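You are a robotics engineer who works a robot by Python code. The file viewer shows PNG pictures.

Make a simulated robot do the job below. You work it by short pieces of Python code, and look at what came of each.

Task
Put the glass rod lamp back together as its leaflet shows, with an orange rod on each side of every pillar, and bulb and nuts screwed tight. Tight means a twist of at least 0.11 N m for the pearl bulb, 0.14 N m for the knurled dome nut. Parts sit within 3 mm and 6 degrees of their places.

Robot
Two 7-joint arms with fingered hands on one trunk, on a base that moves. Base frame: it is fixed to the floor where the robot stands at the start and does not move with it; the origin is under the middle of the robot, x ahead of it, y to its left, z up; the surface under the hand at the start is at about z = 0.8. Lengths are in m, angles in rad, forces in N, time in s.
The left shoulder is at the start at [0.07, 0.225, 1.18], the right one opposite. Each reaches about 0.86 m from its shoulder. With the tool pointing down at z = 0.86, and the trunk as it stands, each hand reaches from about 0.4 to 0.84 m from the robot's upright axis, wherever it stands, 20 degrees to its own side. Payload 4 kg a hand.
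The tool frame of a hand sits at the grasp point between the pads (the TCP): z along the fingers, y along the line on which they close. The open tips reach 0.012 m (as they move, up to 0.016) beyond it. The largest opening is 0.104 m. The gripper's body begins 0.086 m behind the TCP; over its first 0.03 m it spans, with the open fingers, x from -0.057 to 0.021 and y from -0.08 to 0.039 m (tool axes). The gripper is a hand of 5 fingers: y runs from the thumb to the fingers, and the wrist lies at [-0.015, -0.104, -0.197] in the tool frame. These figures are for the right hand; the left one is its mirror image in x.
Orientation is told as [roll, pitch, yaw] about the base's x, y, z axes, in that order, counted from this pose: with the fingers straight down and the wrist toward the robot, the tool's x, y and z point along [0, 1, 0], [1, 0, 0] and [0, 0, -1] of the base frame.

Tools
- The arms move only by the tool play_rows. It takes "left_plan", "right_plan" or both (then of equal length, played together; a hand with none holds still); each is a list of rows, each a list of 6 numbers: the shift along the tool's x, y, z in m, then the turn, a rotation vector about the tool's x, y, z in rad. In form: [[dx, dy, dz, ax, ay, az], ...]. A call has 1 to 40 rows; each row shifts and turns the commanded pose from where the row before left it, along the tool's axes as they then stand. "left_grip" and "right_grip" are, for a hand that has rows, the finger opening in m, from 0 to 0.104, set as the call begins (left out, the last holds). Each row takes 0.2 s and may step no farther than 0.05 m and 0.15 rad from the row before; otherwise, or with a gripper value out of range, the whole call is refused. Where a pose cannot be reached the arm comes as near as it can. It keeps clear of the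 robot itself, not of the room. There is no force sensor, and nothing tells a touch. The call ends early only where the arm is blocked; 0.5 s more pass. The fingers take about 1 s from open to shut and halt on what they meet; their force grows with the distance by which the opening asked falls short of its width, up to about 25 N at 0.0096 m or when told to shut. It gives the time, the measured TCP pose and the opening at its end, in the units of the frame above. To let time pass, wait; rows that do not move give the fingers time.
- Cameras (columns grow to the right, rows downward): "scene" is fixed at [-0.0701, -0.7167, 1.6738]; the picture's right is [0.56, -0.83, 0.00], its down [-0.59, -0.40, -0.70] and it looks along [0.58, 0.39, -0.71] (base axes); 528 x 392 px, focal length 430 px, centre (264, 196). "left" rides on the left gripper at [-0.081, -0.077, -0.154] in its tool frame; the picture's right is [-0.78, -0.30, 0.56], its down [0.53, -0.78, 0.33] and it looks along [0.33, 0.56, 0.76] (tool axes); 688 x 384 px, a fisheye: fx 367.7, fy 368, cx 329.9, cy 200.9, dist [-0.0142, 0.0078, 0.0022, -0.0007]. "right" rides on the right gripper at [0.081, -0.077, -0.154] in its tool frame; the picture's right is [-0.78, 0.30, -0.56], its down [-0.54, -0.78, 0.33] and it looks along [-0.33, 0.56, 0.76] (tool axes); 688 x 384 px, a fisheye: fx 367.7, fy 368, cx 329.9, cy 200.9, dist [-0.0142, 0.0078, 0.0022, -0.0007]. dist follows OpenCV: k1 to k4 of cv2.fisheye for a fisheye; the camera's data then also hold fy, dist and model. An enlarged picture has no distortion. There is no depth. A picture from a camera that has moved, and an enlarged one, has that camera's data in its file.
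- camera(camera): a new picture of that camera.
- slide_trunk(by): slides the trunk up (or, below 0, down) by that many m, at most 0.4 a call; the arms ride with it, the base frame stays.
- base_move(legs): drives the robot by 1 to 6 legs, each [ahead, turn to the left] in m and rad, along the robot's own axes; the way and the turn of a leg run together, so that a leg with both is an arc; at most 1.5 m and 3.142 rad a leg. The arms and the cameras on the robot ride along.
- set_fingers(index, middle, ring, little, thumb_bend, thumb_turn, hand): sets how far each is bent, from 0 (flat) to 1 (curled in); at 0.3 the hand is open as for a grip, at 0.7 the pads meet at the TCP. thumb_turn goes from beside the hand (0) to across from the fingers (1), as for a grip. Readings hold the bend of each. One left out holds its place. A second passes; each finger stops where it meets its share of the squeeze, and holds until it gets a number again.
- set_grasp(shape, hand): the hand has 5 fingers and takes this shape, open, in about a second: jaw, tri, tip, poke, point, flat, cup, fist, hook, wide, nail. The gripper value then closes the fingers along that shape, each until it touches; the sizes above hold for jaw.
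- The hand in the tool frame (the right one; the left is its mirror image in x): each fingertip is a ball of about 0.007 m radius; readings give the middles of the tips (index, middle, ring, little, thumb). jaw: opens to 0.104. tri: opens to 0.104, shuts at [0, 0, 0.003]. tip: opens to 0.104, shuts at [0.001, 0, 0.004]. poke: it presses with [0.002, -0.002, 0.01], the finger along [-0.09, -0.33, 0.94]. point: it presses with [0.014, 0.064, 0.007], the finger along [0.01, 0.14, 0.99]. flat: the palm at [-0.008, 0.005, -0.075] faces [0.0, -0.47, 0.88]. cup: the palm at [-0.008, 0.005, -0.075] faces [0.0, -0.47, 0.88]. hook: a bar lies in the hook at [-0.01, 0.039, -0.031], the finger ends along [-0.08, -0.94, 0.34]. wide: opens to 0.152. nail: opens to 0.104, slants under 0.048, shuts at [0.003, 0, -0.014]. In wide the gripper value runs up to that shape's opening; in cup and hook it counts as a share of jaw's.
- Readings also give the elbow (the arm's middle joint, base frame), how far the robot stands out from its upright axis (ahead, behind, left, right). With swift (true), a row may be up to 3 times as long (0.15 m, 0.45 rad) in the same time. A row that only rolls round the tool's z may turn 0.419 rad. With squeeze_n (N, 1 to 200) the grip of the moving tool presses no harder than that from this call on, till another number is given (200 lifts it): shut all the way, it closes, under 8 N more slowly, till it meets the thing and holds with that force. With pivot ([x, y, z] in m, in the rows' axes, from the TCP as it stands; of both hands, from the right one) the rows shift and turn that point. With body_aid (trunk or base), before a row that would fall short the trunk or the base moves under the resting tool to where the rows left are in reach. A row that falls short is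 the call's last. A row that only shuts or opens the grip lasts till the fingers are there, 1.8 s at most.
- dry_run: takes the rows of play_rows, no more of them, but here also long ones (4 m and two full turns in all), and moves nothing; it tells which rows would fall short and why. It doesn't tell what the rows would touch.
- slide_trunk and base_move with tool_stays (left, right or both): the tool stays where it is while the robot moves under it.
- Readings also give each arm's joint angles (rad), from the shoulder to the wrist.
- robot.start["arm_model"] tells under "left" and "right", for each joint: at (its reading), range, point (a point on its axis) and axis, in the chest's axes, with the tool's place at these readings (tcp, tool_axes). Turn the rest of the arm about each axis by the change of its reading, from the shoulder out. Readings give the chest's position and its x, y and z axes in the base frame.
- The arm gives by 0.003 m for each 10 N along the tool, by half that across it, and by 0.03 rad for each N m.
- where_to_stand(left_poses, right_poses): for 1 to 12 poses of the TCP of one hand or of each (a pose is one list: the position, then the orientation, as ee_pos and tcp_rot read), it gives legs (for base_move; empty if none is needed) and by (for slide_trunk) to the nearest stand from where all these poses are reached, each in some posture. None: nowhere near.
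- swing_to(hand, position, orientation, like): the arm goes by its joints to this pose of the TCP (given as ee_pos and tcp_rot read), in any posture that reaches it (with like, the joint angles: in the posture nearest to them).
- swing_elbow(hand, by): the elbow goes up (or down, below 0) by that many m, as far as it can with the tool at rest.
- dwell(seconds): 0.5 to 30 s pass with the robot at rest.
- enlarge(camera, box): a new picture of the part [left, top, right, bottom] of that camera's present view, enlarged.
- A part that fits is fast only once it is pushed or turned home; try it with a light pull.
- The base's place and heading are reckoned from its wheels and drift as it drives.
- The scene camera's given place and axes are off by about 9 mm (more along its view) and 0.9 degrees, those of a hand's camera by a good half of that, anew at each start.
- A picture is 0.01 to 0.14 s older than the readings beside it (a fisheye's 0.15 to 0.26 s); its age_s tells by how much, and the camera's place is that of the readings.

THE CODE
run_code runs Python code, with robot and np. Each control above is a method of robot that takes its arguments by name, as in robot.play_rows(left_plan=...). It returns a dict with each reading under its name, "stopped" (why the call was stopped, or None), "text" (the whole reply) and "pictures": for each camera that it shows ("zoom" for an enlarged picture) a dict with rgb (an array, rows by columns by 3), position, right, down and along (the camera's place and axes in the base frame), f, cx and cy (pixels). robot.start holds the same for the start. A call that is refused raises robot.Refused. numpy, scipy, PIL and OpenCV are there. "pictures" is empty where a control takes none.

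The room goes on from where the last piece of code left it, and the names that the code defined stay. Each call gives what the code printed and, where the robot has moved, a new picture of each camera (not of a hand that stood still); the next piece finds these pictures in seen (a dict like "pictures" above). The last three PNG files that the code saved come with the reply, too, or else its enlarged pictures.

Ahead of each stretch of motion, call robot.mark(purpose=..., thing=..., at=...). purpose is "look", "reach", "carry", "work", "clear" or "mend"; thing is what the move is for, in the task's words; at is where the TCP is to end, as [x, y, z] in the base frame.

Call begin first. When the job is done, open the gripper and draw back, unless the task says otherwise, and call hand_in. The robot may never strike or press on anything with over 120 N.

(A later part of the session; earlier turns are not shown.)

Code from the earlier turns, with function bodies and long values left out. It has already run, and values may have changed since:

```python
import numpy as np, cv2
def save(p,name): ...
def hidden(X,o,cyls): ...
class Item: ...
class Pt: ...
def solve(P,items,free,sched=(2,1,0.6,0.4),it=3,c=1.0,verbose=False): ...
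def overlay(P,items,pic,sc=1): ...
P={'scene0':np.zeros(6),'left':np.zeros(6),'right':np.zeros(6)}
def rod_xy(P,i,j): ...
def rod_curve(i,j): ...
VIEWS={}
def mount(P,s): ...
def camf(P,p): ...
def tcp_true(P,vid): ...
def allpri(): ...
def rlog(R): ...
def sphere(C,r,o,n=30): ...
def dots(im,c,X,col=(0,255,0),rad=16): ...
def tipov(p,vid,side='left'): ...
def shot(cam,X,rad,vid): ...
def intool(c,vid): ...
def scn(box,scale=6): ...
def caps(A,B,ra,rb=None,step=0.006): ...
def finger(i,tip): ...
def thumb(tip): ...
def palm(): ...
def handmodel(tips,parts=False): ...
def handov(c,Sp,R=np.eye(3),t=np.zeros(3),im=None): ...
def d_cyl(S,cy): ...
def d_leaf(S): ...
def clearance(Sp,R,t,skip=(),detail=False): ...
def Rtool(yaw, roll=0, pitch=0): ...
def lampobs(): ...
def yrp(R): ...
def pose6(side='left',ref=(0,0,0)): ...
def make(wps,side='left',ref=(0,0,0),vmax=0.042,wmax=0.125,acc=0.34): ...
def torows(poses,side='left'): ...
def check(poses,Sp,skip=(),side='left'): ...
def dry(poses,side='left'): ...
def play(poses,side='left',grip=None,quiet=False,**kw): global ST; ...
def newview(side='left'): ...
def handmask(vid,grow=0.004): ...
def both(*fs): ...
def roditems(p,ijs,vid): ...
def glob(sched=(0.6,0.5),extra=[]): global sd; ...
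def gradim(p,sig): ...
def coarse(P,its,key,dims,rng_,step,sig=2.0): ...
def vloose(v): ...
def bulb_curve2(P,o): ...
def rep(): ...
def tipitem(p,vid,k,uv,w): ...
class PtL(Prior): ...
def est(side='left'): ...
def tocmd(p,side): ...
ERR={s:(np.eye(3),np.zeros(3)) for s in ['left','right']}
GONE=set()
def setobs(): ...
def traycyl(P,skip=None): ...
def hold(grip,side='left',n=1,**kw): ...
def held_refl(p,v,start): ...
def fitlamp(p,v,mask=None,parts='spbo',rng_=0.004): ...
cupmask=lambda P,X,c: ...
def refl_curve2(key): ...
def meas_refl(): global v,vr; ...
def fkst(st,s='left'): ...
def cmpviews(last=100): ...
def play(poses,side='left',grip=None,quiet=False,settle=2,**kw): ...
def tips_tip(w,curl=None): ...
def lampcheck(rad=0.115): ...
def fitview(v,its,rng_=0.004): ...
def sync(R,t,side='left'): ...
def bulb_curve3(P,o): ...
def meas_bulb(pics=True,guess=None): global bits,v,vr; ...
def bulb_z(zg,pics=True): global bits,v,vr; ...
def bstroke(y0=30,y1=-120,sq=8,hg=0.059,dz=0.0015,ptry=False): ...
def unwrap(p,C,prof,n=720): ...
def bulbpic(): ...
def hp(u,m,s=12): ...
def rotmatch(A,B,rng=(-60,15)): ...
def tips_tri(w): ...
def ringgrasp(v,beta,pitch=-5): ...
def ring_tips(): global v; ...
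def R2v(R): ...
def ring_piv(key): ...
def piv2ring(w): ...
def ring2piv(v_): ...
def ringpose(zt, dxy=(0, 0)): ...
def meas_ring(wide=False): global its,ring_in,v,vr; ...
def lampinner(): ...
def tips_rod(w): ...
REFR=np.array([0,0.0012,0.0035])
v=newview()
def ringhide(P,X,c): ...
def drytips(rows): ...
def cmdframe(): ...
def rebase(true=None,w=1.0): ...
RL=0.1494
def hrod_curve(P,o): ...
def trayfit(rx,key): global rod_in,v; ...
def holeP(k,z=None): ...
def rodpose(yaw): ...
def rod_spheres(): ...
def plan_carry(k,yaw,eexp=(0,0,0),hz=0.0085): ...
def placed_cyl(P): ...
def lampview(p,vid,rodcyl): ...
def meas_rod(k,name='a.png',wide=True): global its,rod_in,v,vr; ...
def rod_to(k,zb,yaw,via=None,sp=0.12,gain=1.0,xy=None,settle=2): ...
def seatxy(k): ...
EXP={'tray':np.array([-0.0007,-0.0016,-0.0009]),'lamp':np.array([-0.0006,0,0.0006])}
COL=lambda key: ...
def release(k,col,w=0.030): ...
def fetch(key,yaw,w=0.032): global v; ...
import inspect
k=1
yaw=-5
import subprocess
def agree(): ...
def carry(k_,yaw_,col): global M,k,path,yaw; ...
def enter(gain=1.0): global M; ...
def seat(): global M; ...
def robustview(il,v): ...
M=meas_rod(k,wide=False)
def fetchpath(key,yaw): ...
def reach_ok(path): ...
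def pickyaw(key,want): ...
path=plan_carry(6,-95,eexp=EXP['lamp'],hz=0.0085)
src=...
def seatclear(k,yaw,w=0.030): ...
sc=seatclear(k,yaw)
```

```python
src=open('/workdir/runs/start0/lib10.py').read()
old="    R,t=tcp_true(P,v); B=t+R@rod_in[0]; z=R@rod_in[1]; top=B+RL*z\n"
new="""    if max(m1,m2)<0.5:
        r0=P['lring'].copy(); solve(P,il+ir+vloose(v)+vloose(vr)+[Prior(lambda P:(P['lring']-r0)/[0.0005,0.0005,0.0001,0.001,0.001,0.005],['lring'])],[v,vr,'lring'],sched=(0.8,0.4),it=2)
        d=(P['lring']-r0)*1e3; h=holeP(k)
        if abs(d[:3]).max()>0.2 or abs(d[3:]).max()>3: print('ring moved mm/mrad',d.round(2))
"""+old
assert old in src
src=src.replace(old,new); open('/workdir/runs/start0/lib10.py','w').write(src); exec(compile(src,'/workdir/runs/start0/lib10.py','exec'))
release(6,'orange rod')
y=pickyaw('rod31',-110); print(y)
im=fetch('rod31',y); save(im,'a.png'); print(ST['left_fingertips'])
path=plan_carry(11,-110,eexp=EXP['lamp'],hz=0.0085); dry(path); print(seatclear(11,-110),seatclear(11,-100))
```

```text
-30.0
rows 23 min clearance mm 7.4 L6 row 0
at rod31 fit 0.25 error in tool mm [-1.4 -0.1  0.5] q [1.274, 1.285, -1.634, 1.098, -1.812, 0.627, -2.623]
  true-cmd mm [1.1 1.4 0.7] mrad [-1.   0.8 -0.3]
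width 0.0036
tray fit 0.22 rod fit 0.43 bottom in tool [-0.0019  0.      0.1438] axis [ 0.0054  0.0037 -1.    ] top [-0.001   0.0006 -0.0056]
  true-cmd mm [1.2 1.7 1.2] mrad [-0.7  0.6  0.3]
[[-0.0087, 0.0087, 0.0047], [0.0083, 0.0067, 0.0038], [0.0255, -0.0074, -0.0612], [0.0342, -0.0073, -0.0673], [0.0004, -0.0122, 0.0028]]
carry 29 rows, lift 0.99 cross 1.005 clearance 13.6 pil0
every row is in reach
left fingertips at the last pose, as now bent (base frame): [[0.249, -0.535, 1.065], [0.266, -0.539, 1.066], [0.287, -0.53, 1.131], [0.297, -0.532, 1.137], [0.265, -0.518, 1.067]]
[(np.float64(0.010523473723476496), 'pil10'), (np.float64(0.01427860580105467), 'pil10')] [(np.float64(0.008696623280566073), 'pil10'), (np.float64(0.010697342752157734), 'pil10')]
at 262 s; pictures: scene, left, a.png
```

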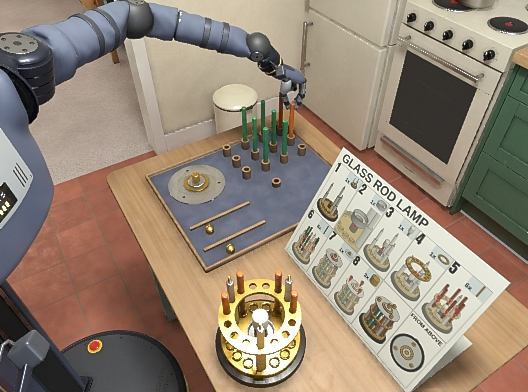

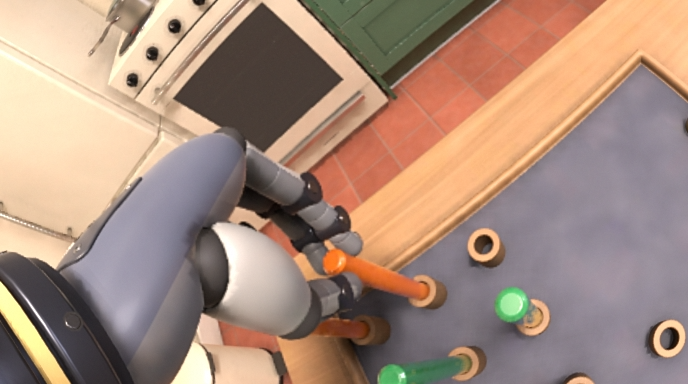

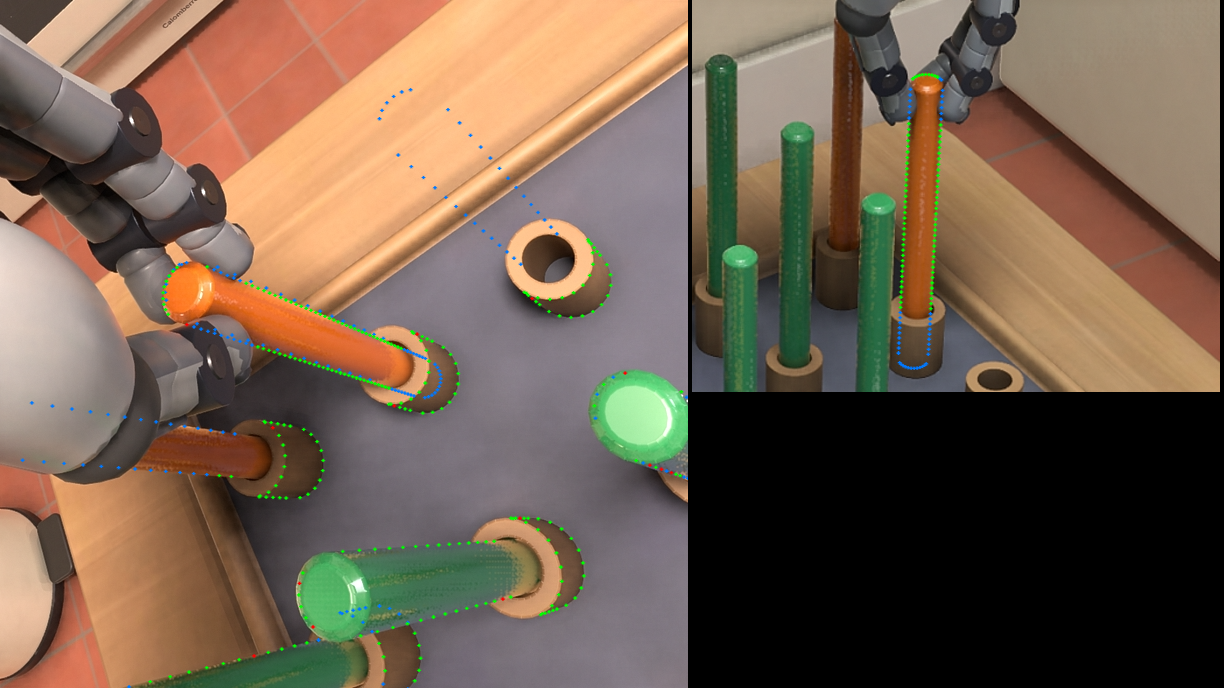

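```python
src=open('/workdir/runs/start0/lib11.py').read().replace("if c[0]>0.013:","if c[0]>0.017:")
open('/workdir/runs/start0/lib11.py','w').write(src); exec(compile(src,'/workdir/runs/start0/lib11.py','exec'))
print(subprocess.run("grep -n 'def clearance' -A 22 /workdir/runs/start0/lib*.py | tail -30",shell=True,capture_output=True,text=True).stdout)
carry(11,-105,'orange rod')
```

```text
/workdir/runs/start0/lib7.py:11:def clearance(Sp,R,t,skip=(),detail=False):
/workdir/runs/start0/lib7.py-12-    S=np.c_[Sp[:,:3]@R.T+t,Sp[:,3]]; out={'leaf':d_leaf(S),'floor':S[:,2]-S[:,3]-P['hold'][2]}
/workdir/runs/start0/lib7.py-13-    for k,cs in OBS.items():
/workdir/runs/start0/lib7.py-14-        if k not in skip and min(np.hypot(c[0]-t[0],c[1]-t[1]) for c in cs)<0.35: out[k]=np.min([d_cyl(S,c) for c in cs],0)
/workdir/runs/start0/lib7.py-15-    out={k:v for k,v in out.items() if k not in skip}
/workdir/runs/start0/lib7.py-16-    k=min(out,key=lambda k:out[k].min())
/workdir/runs/start0/lib7.py-17-    if detail: return [(k,round(out[k].min()*1000,1),(Sp[out[k].argmin(),:3]*1000).round().tolist()) for k in sorted(out,key=lambda k:out[k].min())[:4]]
/workdir/runs/start0/lib7.py-18-    return out[k].min(),k
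/workdir/runs/start0/lib7.py-19-def Rtool(yaw,roll=0,pitch=0):
/workdir/runs/start0/lib7.py-20-    # roll>0 leans the hand toward tool -x (thumb side of the left hand); pitch>0 leans it back toward the wrist
/workdir/runs/start0/lib7.py-21-    return Ryaw(yaw)@rv2R([0,np.radians(roll),0])@rv2R([-np.radians(pitch),0,0])

carry 30 rows, lift 0.99 cross 1.025 clearance 20.6 pil10
fits 0.18 0.22 0.39 [104, 99, 96] | bottom over ring 8.5 over plate 96.5 | hole off [2.2 4.1] socket off [1.5 7.4] tilt [-0.11 -1.6 ] | top in tool [-0.7  1.1 -5.7]
views [(104, 0.24), (99, 0.57), (96, 0.44)]
  true-cmd mm [0.7 0.5 0.8] mrad [1.4 1.7 3.9]
q [1.545, 0.33, -1.597, 1.696, -2.019, 0.997, -2.435] rod_in (array([-0.0021, -0.0066,  0.1435]), array([ 0.0092,  0.0516, -0.9986]))
at 269 s; pictures: scene, left, a.png
```

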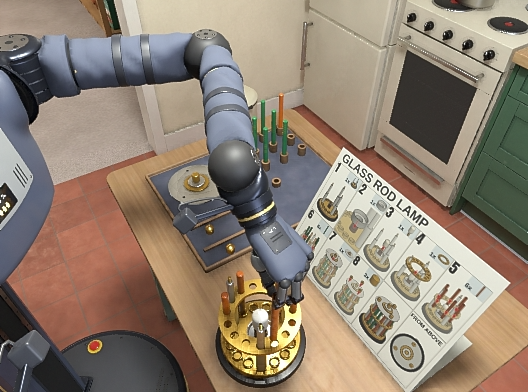

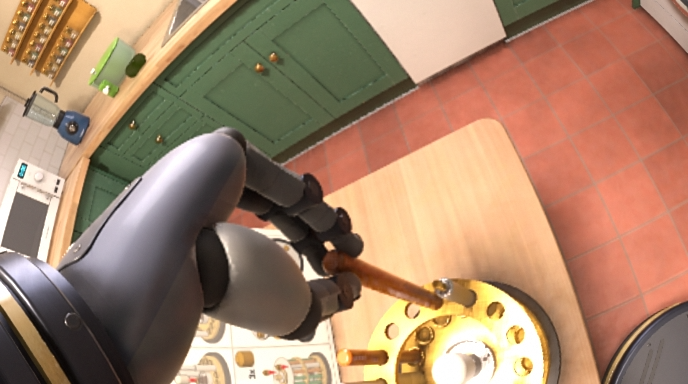

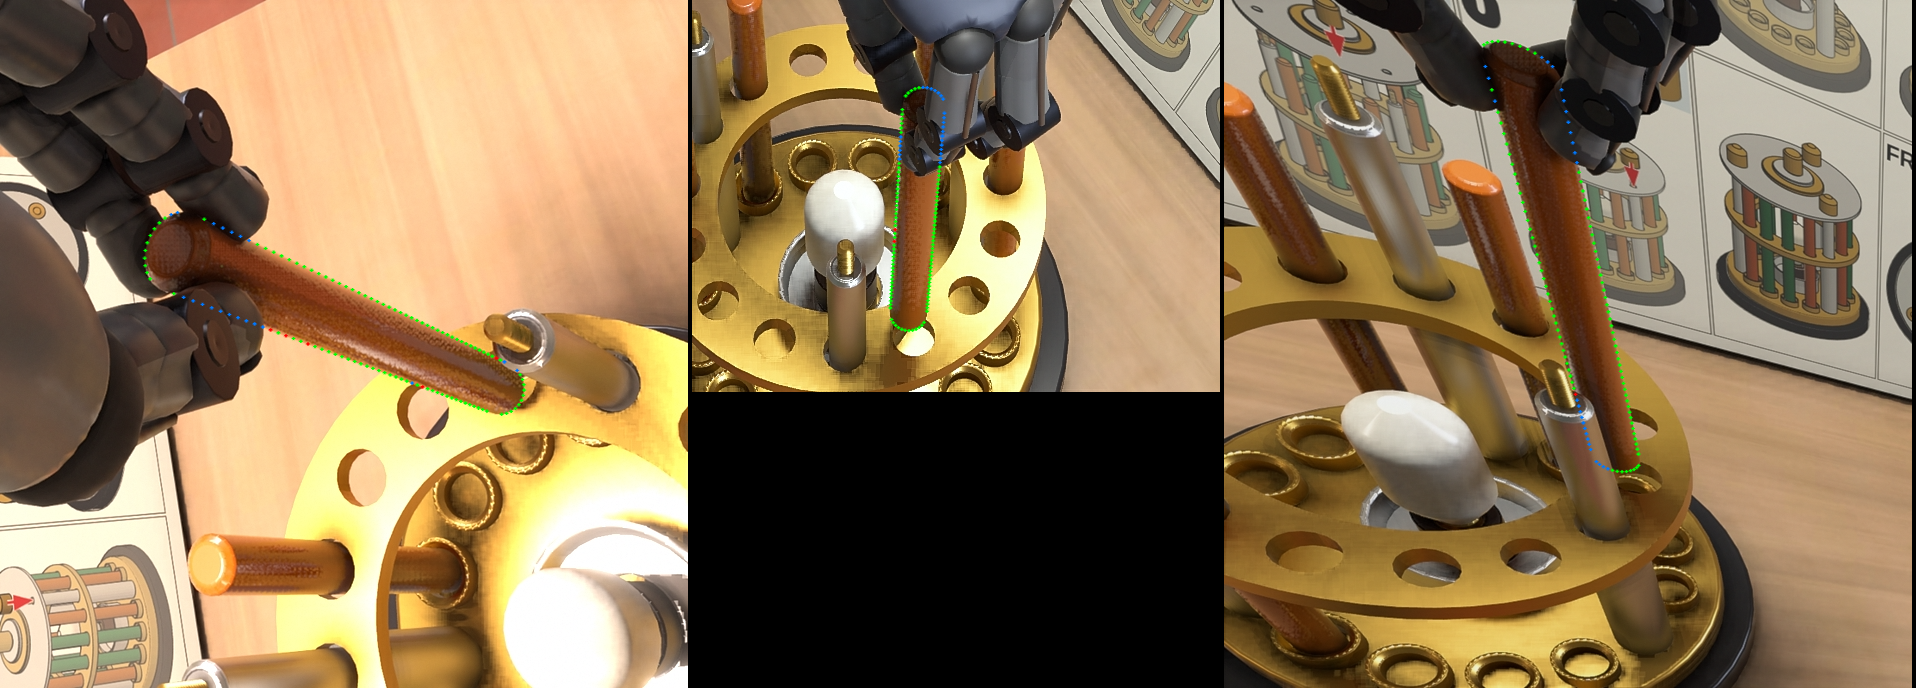

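```python
def insert():
    global M
    sc=seatclear(k,yaw); print('room',[(round(float(a)*1e3,1),b) for a,b in sc]); assert min(s[0] for s in sc)>0.002
    assert M['fit']<0.7
    if np.linalg.norm(M['hole'])>0.003:
        rod_to(k,holeP(k)[2]+0.0035,yaw,settle=3)
        M=meas_rod(k,wide=False); agree(); rebase(tcp_true(P,v))
        assert M['fit']<0.7 and np.linalg.norm(M['hole'])<0.003
    enter(0.9 if np.linalg.norm(M['hole'])>0.002 else 0.75)
    ok=seat(); print('seated',ok); return ok
insert()
```

```text
room [(10.3, 'pil10'), (12.3, 'pil10')]
fits 0.16 0.23 0.38 [96, 96, 97] | bottom over ring 3.7 over plate 91.7 | hole off [0.1 1.4] socket off [-0.9  2.6] tilt [ 0.03 -0.21] | top in tool [-0.7  1.2 -5.6]
views [(96, 0.22), (96, 0.49), (97, 0.46)]
  true-cmd mm [0.6 1.6 0.7] mrad [1.4 1.8 2. ]
fits 0.16 0.22 0.50 [80, 74, 74] | bottom over ring -13.3 over plate 74.7 | hole off [0.8 1.4] socket off [0.  2.4] tilt [-0.09 -0.12] | top in tool [-0.6  1.2 -5.5]
views [(80, 0.2), (74, 0.54), (74, 0.86)]
  true-cmd mm [ 1.   2.  -0.6] mrad [ 5.8  1.4 -0.6]
fits 0.17 0.24 0.77 [28, 25, 56] | bottom over ring -87.0 over plate 1.0 | hole off [ 0.9 -0.9] socket off [ 0.4 -0.3] tilt [-0.27  0.18] | top in tool [-0.7  0.8 -5.4]
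views [(28, 0.61), (25, 1.47), (56, 0.6)]
  true-cmd mm [ 1.3  1.5 -0.2] mrad [ 2.  -3.8 -2.8]
lamp shift mm/mrad [0.05 0.12 0.6 ] med 0.29
seated True
at 274 s; pictures: scene, left, a.png, b.png, c.png
```

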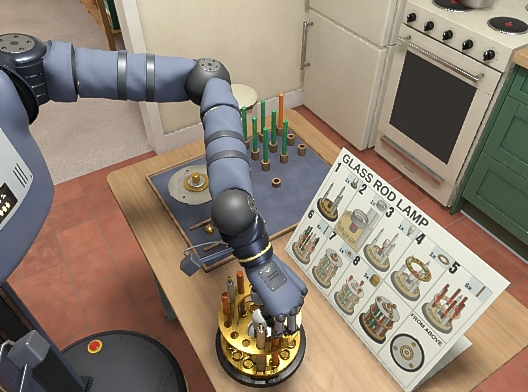

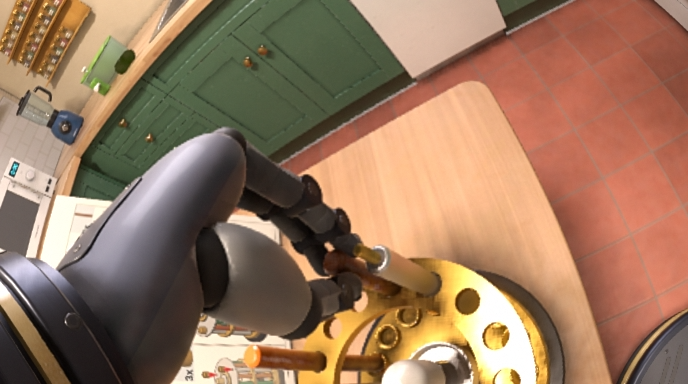

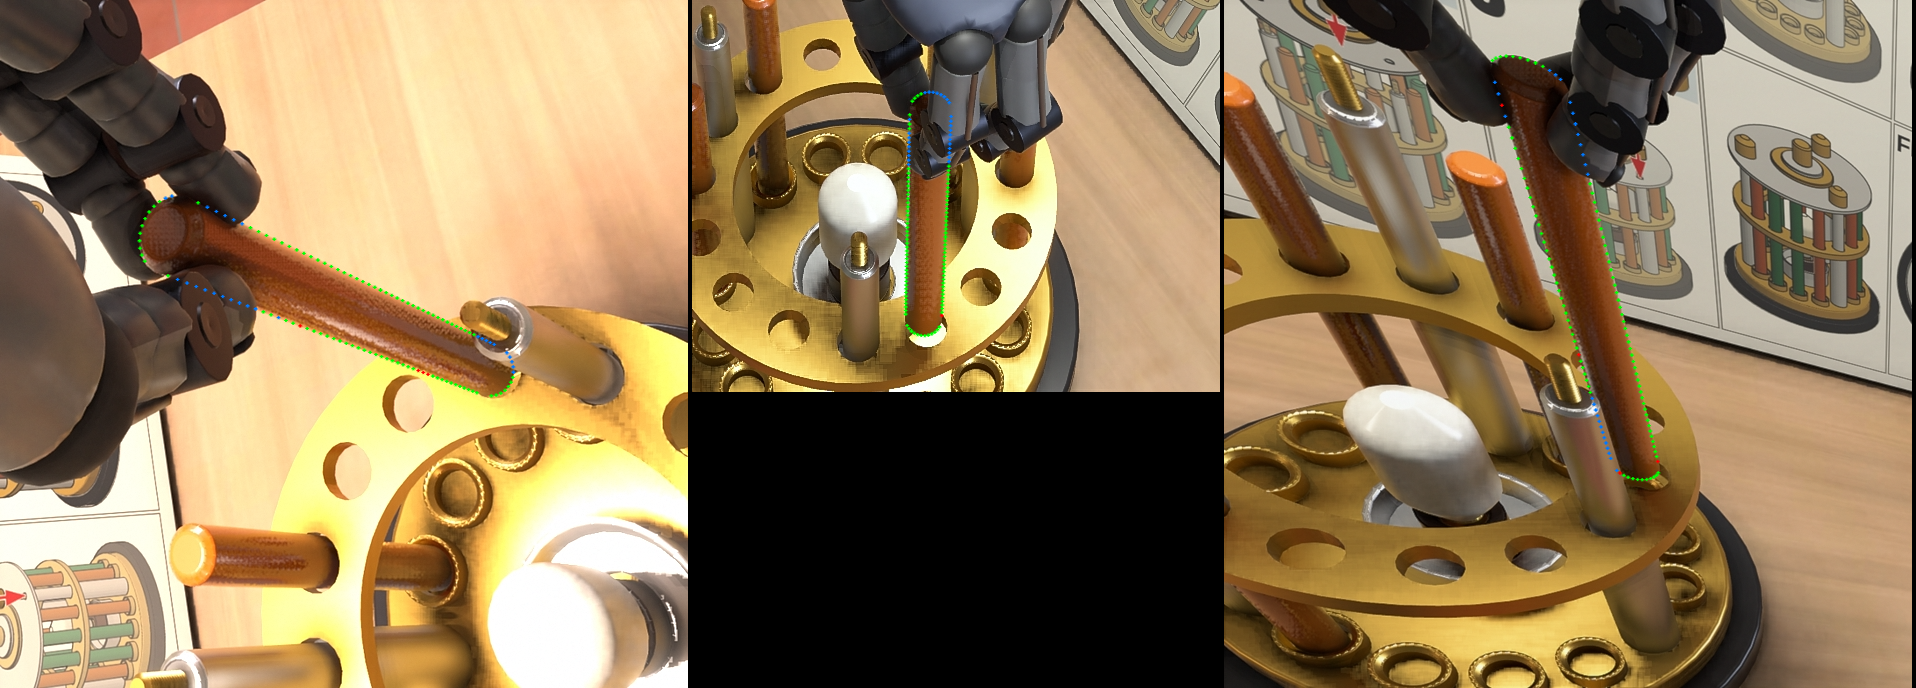

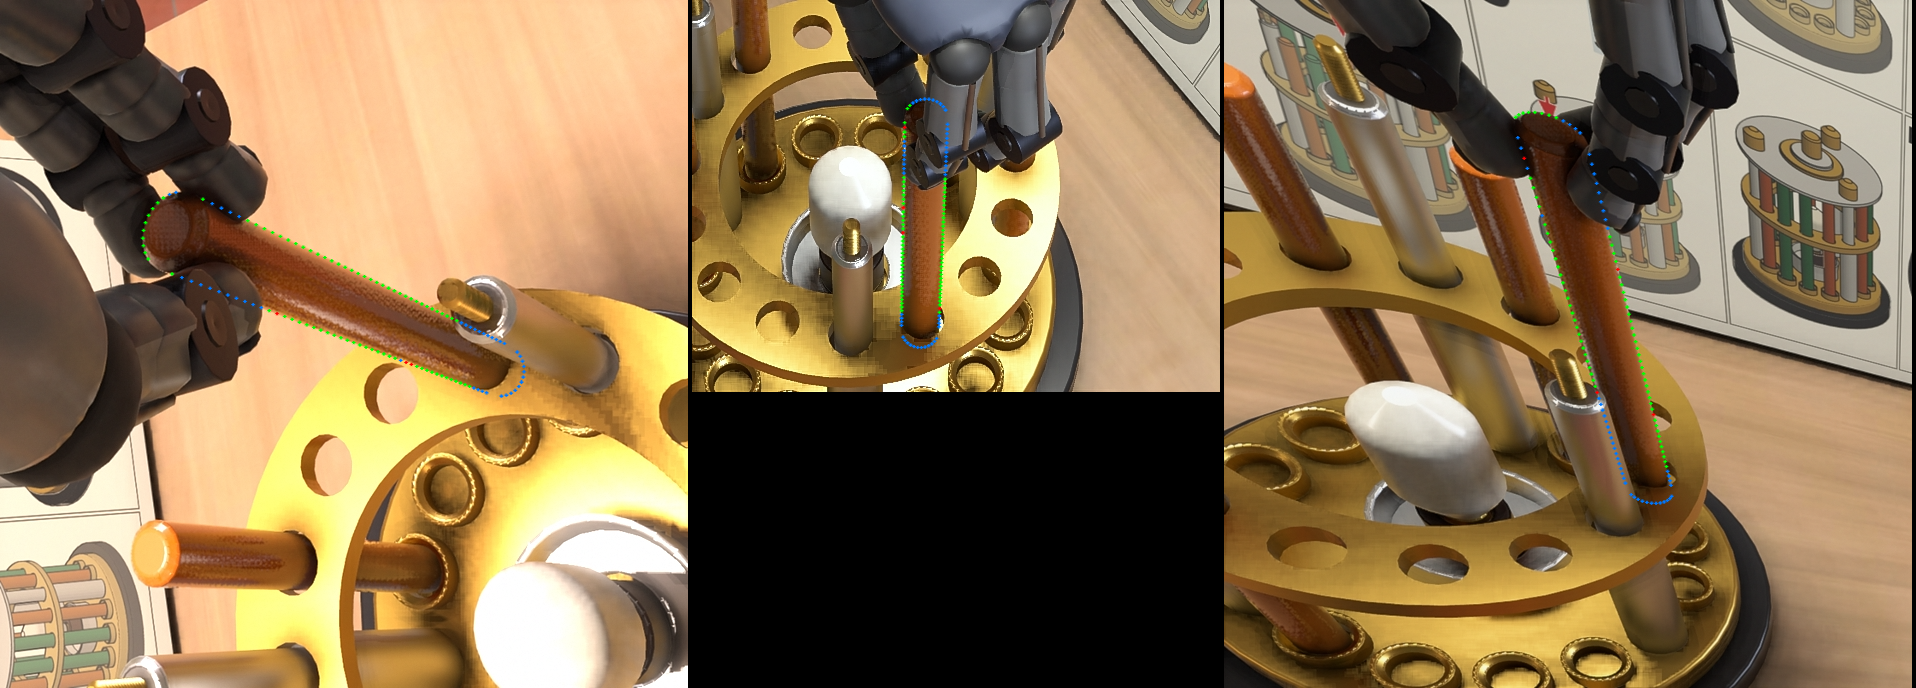

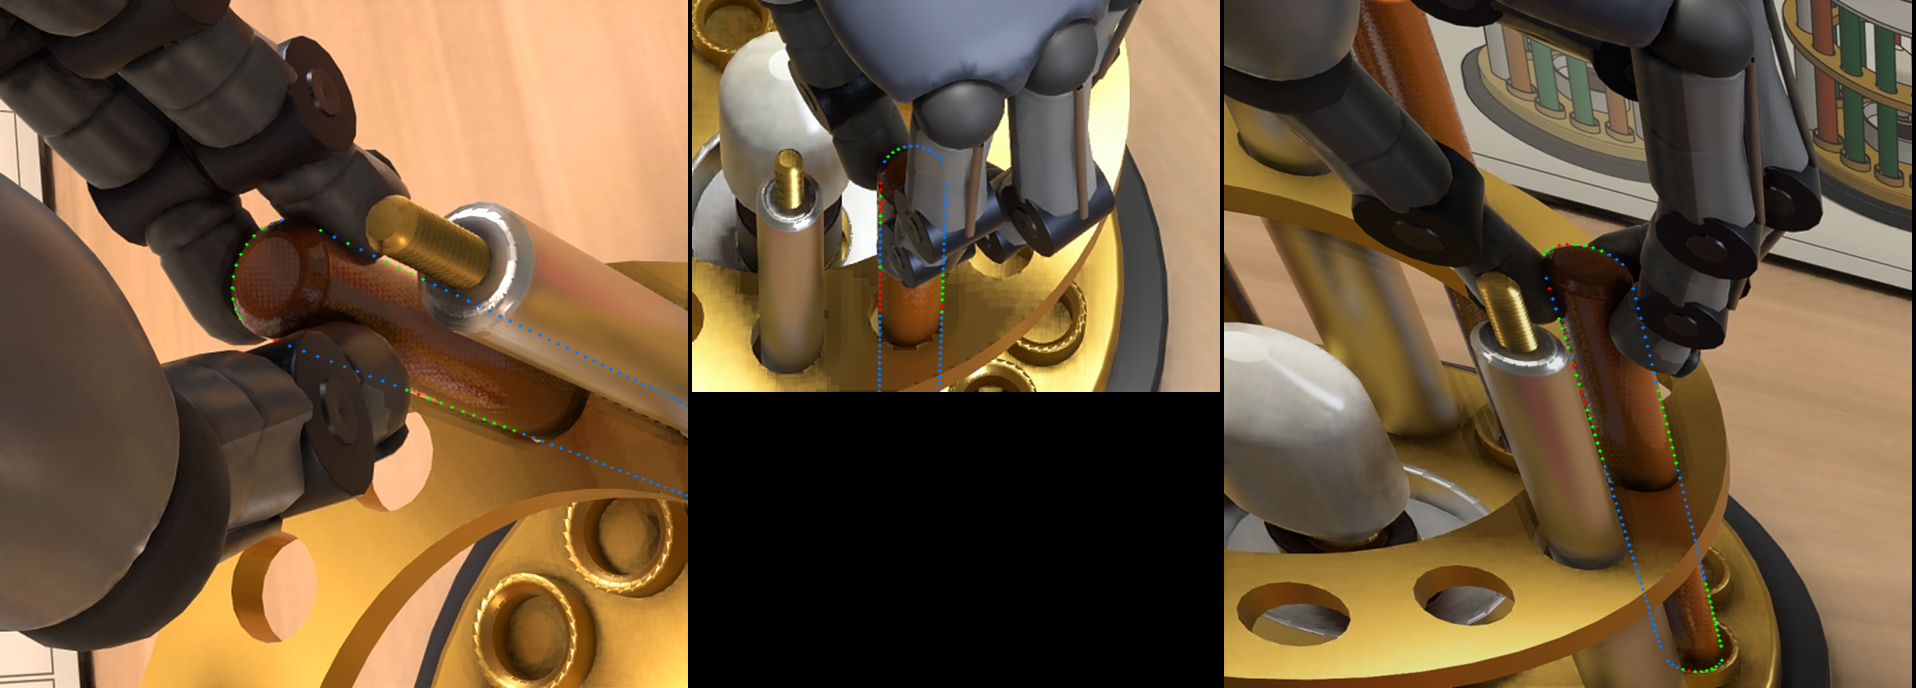

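```python
src=open('/workdir/runs/start0/lib11.py').read().replace("ax=rod_in[1]+np.array([0,0.022,0]);","ax=np.array([0.005+0.3*rod_in[1][0],0.033+0.6*rod_in[1][1],-1.0]);")
open('/workdir/runs/start0/lib11.py','w').write(src); exec(compile(src,'/workdir/runs/start0/lib11.py','exec'))
def testplace(k,yaw):
    path=plan_carry(k,yaw,eexp=EXP['lamp'],hz=0.0085); R,t=path[-1]
    ext=[(R,t-[0,0,d]) for d in (0.03,0.06,0.097)]
    d=robot.dry_run(left_plan=torows(path+ext))['text'].split('\n')[0]
    print(k,yaw,d[:200],[(round(float(a)*1e3,1),b) for a,b in seatclear(k,yaw)])
release(11,'orange rod')
y=pickyaw('rod30',0); print(y)
im=fetch('rod30',y); save(im,'a.png'); print(ST['left_fingertips'])
for yy in (20,10,0,-10): testplace(9,yy)
```

```text
0.0
rows 26 min clearance mm 9.4 L11 row 0
at rod30 fit 0.94 error in tool mm [ 0.3 -0.1 -1.9] q [1.325, 1.279, -1.703, 1.082, -2.086, 0.846, -1.977]
  true-cmd mm [ 0.8  0.8 -1.3] mrad [-0.5  0.6 -2.4]
Traceback (most recent call last):
  File "code116", line 10, in <module>
    im=fetch('rod30',y); save(im,'a.png'); print(ST['left_fingertips'])
  File "code88", line 23, in fetch
    assert m<0.6 and np.linalg.norm(e)<0.008
           ^^^^^^^^^^^^^^^^^^^^^^^^^^^^^^^^^
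AssertionError
at 281 s; pictures: scene, left, 1250_zoom.png
```

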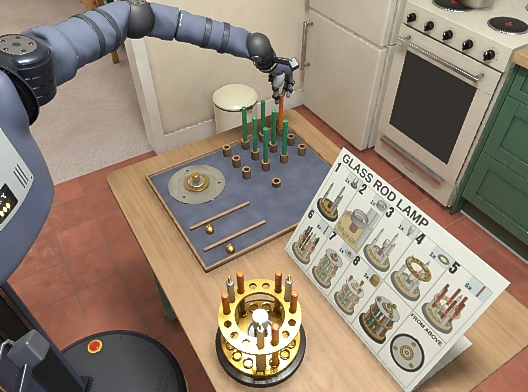

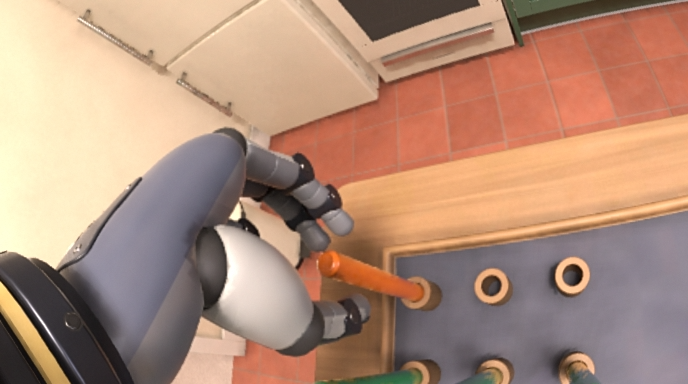

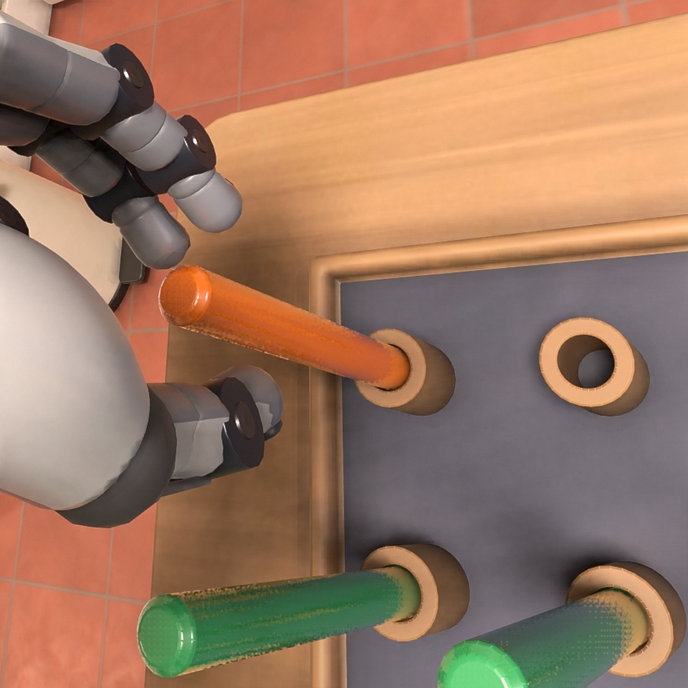

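```python
def trayview(items,v):
    p0=P[v].copy(); best=None
    for mode in range(7):
        P[v]=p0.copy()
        if mode==1: coarse(P,items,v,[0,1],0.005,0.0005)
        if mode>=2: P[v][:3]+=[(0.002,0,0),(-0.002,0,0),(0,0.002,0),(0,-0.002,0),(0,0,0.002)][mode-2]
        m=solve(P,items+VIEWS[v]['pri'],[v],sched=(2,1.2,0.6,0.4) if mode!=1 else (1.2,0.6,0.4))[1]
        if best is None or m<best[0]: best=(m,P[v].copy())
        if m<0.33: break
    P[v]=best[1]
    for I in items: I.assoc(P,0.4)
    return best[0]
code='''
def atrod(key):
    global v,imA
    rx=P[key][:2].copy(); zt=P['rodd'][1]
    v=newview(); pa=shot('left',(*rx,0.88),0.09,v); new=[]
    for i in range(4):
        for j in range(3):
            if np.linalg.norm(rod_xy(P,i,j)-rx)<0.14:
                gone='rod%d%d'%(i,j) in GONE
                new.append(Item(pa,camf,rod_curve(i,j),[v],mask=both(handmask(v),lambda P,X,cc,q=(i,j),gone=gone:~hidden(X,cc['position'],traycyl(P,q))&((X[:,2]<P['hold'][2]+0.033)|(not gone)))))
    m=trayview(new,v); R,t=tcp_true(P,v); e=np.r_[rx,zt-0.0095]-(t+R@REFR); imA=overlay(P,new,pa)
    print('at',key,'fit',round(m,2),'error in tool mm',(R.T@e*1e3).round(1),'q',ST['left_joint angles'])
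    assert m<0.6 and np.linalg.norm(e)<0.008
    rebase((R,t),0.7); EXP['tray']=0.6*EXP['tray']+0.3*ERR['left'][1]/0.7
    return e
def griprod(key,yaw,e):
    rx=P[key][:2].copy(); zt=P['rodd'][1]
    if np.linalg.norm(e[:2])>0.003 or abs(e[2])>0.003:
        play(make([((*rx,zt-0.0095,yaw,0,0),0,0.1)],ref=REFR),settle=0,quiet=True)
    hold(0.0,squeeze_n=9,settle=0,quiet=True); print('width',ST['left_gripper_width'],ST['left_fingertips'])
    im=trayfit(rx,key); rebase(tcp_true(P,v)); top=rod_in[0]+RL*rod_in[1]
    assert abs(top[0])<0.004 and abs(top[1])<0.004 and -0.011<top[2]<-0.001
    return im
def fetch(key,yaw,w=0.032):
    path=fetchpath(key,yaw); c=check(path,handmodel(tips_rod(w)))
    d=robot.dry_run(left_plan=torows(path))['text']; assert c>0.002 and d.startswith('every row'),d
    robot.mark(purpose='reach',thing=COL(key),at=path[-1][1].tolist())
    play(path,grip=w,quiet=True); assert not ST.get('stopped')
    return griprod(key,yaw,atrod(key))
'''+inspect.getsource(trayfit).replace("m=solve(P,new+VIEWS[v]['pri'],[v],sched=(2,1.2,0.6,0.4))[1]","m=trayview(new,v)")
open('/workdir/runs/start0/lib12.py','w').write(code); exec(compile(code,'/workdir/runs/start0/lib12.py','exec'))
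e=atrod('rod30'); save(imA,'a.png')
```

```text
at rod30 fit 0.26 error in tool mm [ 1.6 -0.1 -1.3] q [1.325, 1.279, -1.703, 1.082, -2.086, 0.846, -1.977]
  true-cmd mm [ 0.9 -0.4 -0.7] mrad [-1.5 -1.8 -2.5]
at 281 s; pictures: scene, a.png
```

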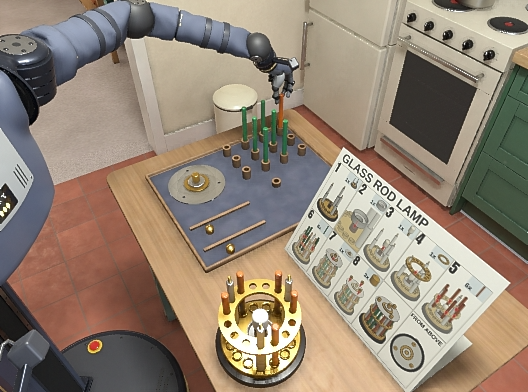

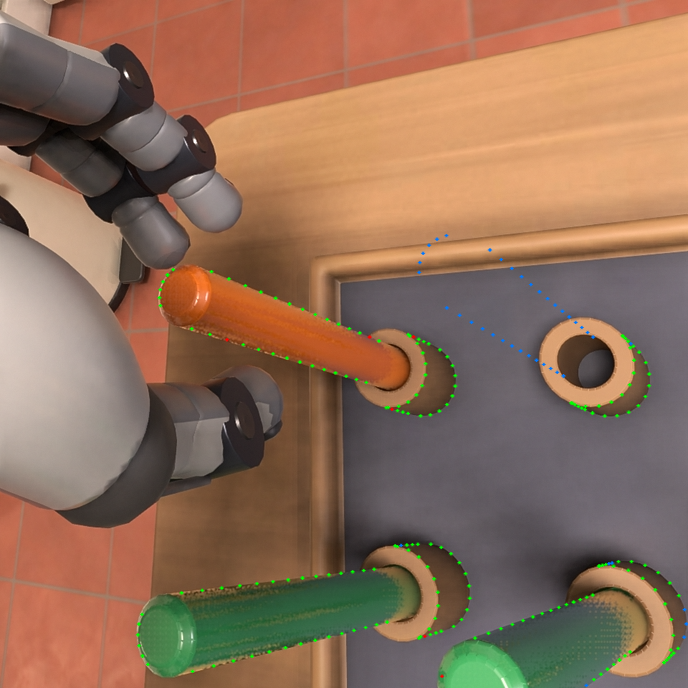

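```python
im=griprod('rod30',0,e); save(im,'a.png')
for yy in (20,10,0,-10): testplace(9,yy)
```

```text
width 0.0027 [[-0.0097, 0.0079, 0.0043], [0.0095, 0.0091, 0.0051], [0.0251, -0.0081, -0.0609], [0.036, -0.0084, -0.0672], [-0.0003, -0.0126, 0.0035]]
tray fit 0.27 rod fit 0.41 bottom in tool [0.002  0.0009 0.1418] axis [-0.0078 -0.0025 -1.    ] top [ 0.0008  0.0005 -0.0076]
  true-cmd mm [ 0.5 -0.5 -0.7] mrad [-1.5 -2.3 -2.3]
carry 30 rows, lift 0.99 cross 0.965 clearance 21.8 L4
9 20 every row is in reach [(3.5, 'pil10'), (12.8, 'pil10')]
carry 30 rows, lift 0.99 cross 0.965 clearance 21.4 pil10
9 10 every row is in reach [(1.5, 'pil10'), (8.9, 'pil10')]
carry 30 rows, lift 0.99 cross 0.965 clearance 20.9 pil10
9 0 every row is in reach [(-0.6, 'pil10'), (5.0, 'pil10')]
carry 30 rows, lift 0.99 cross 0.965 clearance 20.2 pil10
9 -10 every row is in reach [(-2.1, 'pil10'), (0.9, 'pil10')]
at 283 s; pictures: scene, left, a.png
```

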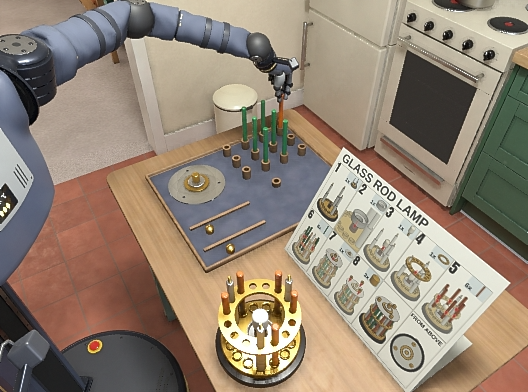

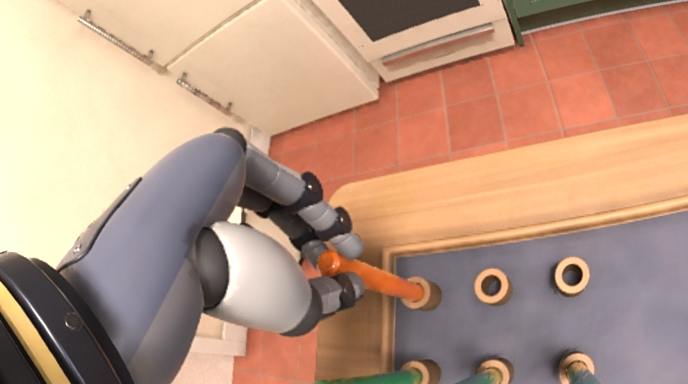

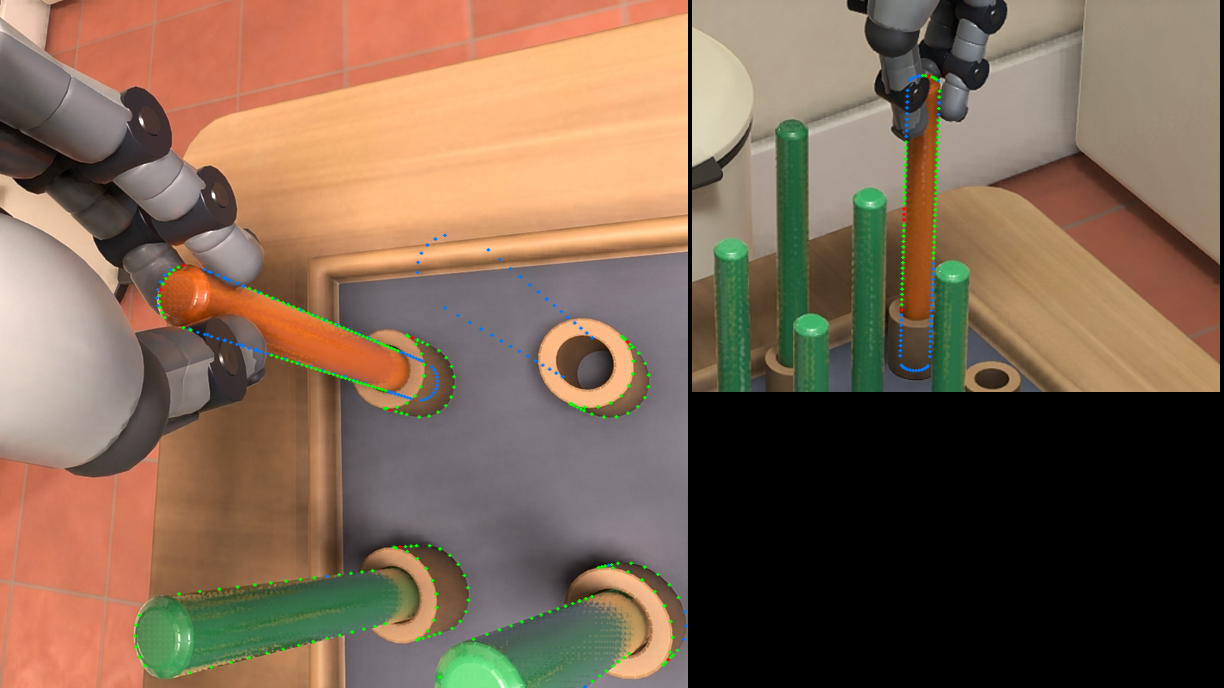

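```python
for yy in (28,35,42,50,60): testplace(9,yy)
```

```text
carry 30 rows, lift 0.99 cross 0.965 clearance 21.5 L4
9 28 every row is in reach [(5.1, 'pil10'), (15.7, 'pil10')]
carry 30 rows, lift 0.99 cross 0.965 clearance 21.1 L4
9 35 left hand would fall short: row 27 (row 27: the arm would meet the robot's body; short by 0.003 m and 0.0 rad; another posture of the arm reaches the last pose; with body_aid the robot looks for a pla [(6.5, 'pil10'), (17.2, 'pil10')]
carry 30 rows, lift 0.99 cross 0.965 clearance 20.8 L4
9 42 left hand would fall short: row 27 (row 27: the arm would meet the robot's body; short by 0.015 m and 0.017 rad; no clear posture reaches the last pose from here; it does with the base 0.1 m ahead and [(8.1, 'pil10'), (14.8, 'pil10')]
carry 30 rows, lift 0.99 cross 0.965 clearance 20.5 L4
9 50 left hand would fall short: row 27 (row 27: the arm would meet the robot's body; short by 0.025 m and 0.017 rad; no clear posture reaches the last pose from here; it does with the base 0.1 m ahead and [(8.9, 'pil10'), (11.9, 'pil10')]
carry 30 rows, lift 0.99 cross 0.965 clearance 20.1 L4
9 60 left hand would fall short: row 26, 27 (row 26: the arm would meet the robot's body; short by 0.008 m and 0.017 rad; no clear posture reaches the last pose from here; it does with the base 0.1 m ahead [(5.6, 'pil10'), (8.1, 'pil10')]
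at 283 s; pictures: scene
```

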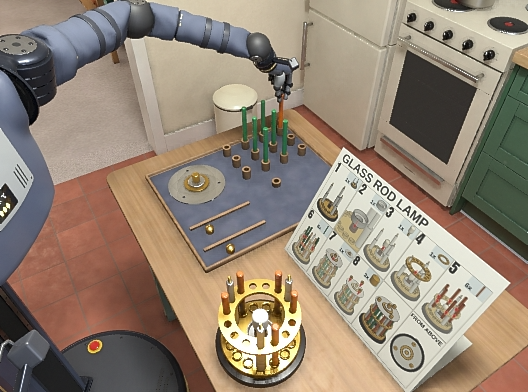

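```python
carry(9,24,'orange rod'); print(seatclear(k,yaw))
```

```text
carry 30 rows, lift 0.99 cross 0.965 clearance 21.6 L4
fits 0.18 0.22 0.47 [106, 82, 112] | bottom over ring 7.8 over plate 95.8 | hole off [ 4.4 -6.7] socket off [ 5.7 -9.2] tilt [-1.18  2.27] | top in tool [ 1.4  1.3 -7.6]
views [(106, 0.4), (82, 0.47), (112, 0.58)]
  true-cmd mm [ 0.6 -2.2 -0.5] mrad [-0.8  1.6  3.2]
q [1.702, -0.318, -1.838, 1.079, -1.529, 2.004, -0.356] rod_in (array([-0.006 , -0.0025,  0.1416]), array([ 0.0492,  0.0254, -0.9985]))
[(np.float64(0.004039551647255345), 'pil10'), (np.float64(0.013967782851322864), 'pil10')]
at 291 s; pictures: scene, left, a.png
```

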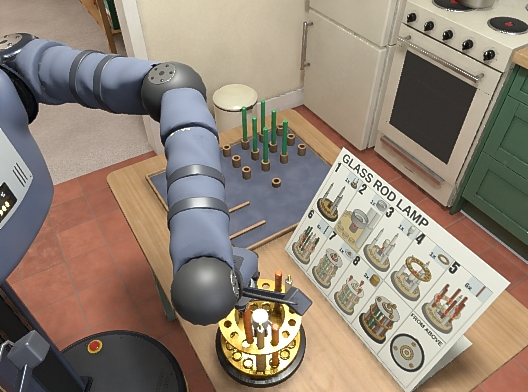

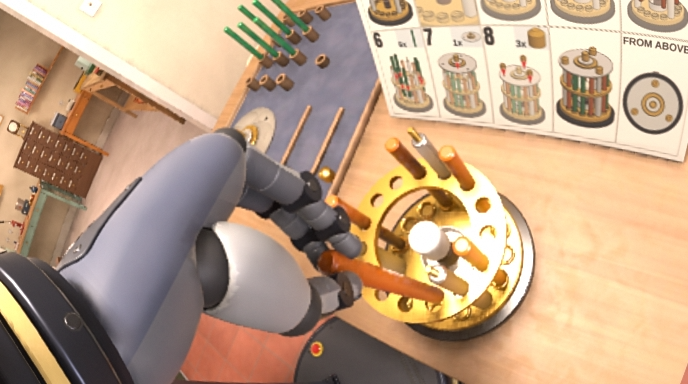

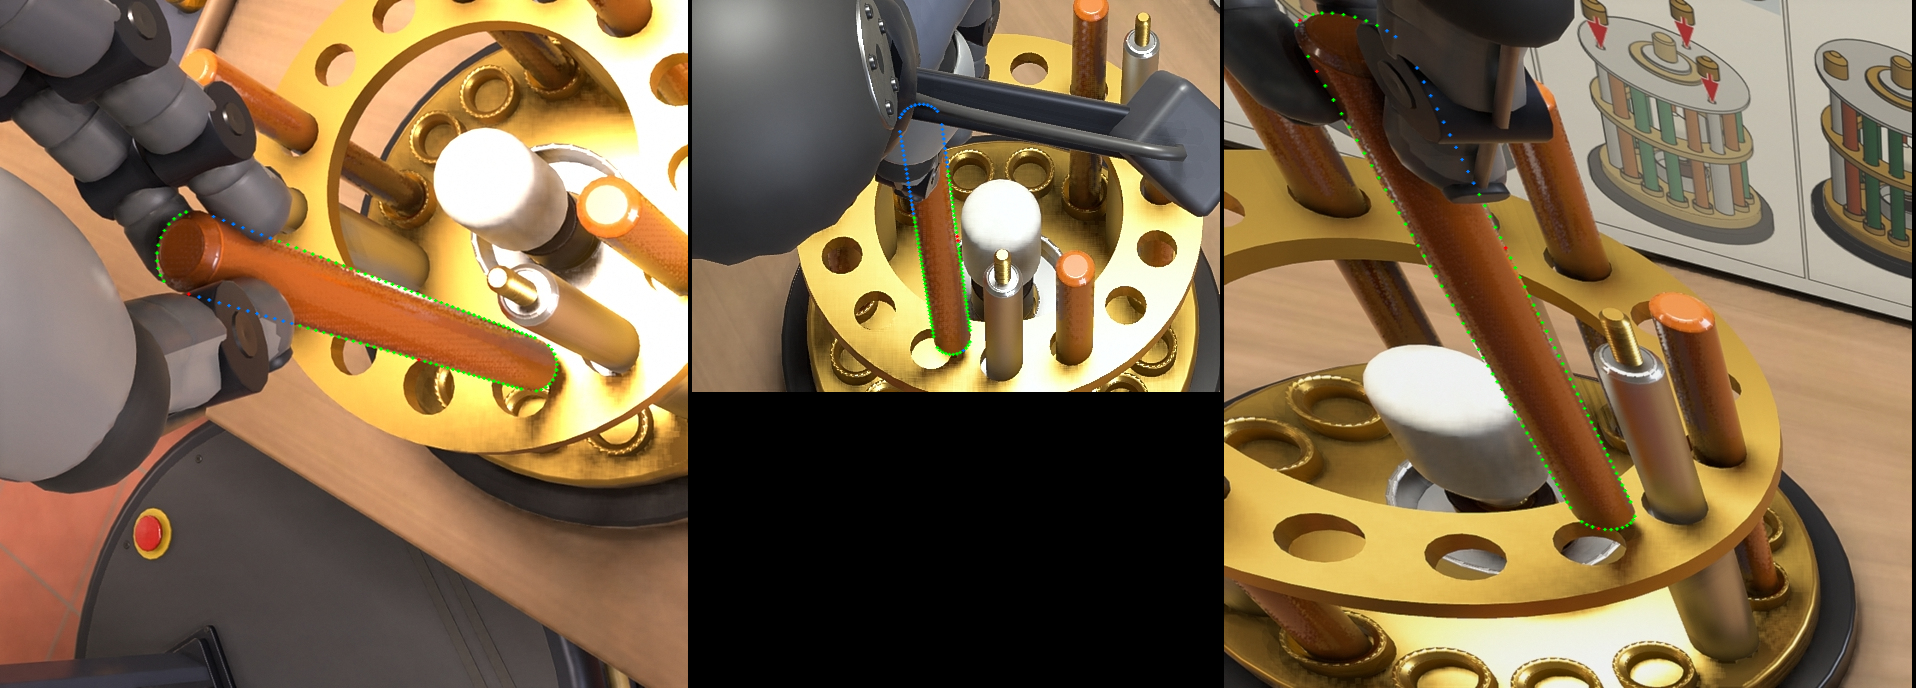

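```python
o=rodpose(yaw); h=holeP(k)
pp=make([(np.r_[h[:2],h[2]+0.0035,o],0.001,0.12),(np.r_[h[:2],0.83,o],0,0.3)],ref=rod_in[0])
d=robot.dry_run(left_plan=torows(pp))['text']; print(o,d[:300]); print(robot.start['arm_model']['left'] if False else '')
assert d.startswith('every row')
insert()
```

```text
[24.0359  2.8208  1.4567] every row is in reach
left fingertips at the last pose, as now bent (base frame): [[0.239, -0.492, 0.968], [0.232, -0.475, 0.968], [0.214, -0.469, 1.038], [0.208, -0.459, 1.044], [0.218, -0.491, 0.969]]

room [(4.0, 'pil10'), (14.0, 'pil10')]
fits 0.18 0.24 0.87 [92, 57, 77] | bottom over ring 4.4 over plate 92.3 | hole off [-1.3  2.3] socket off [-2.7  3.8] tilt [ 0.59 -0.27] | top in tool [ 1.   1.2 -7.8]
views [(92, 0.6), (57, 1.2), (77, 0.88)]
  true-cmd mm [1.  0.1 0. ] mrad [-1.3  0.2  1.2]
Traceback (most recent call last):
  File "code121", line 5, in <module>
    insert()
    ~~~~~~^^
  File "code115", line 8, in insert
    assert M['fit']<0.7 and np.linalg.norm(M['hole'])<0.003
           ^^^^^^^^^^^^^^^^^^^^^^^^^^^^^^^^^^^^^^^^^^^^^^^^
AssertionError
at 292 s; pictures: scene, left, a.png
```

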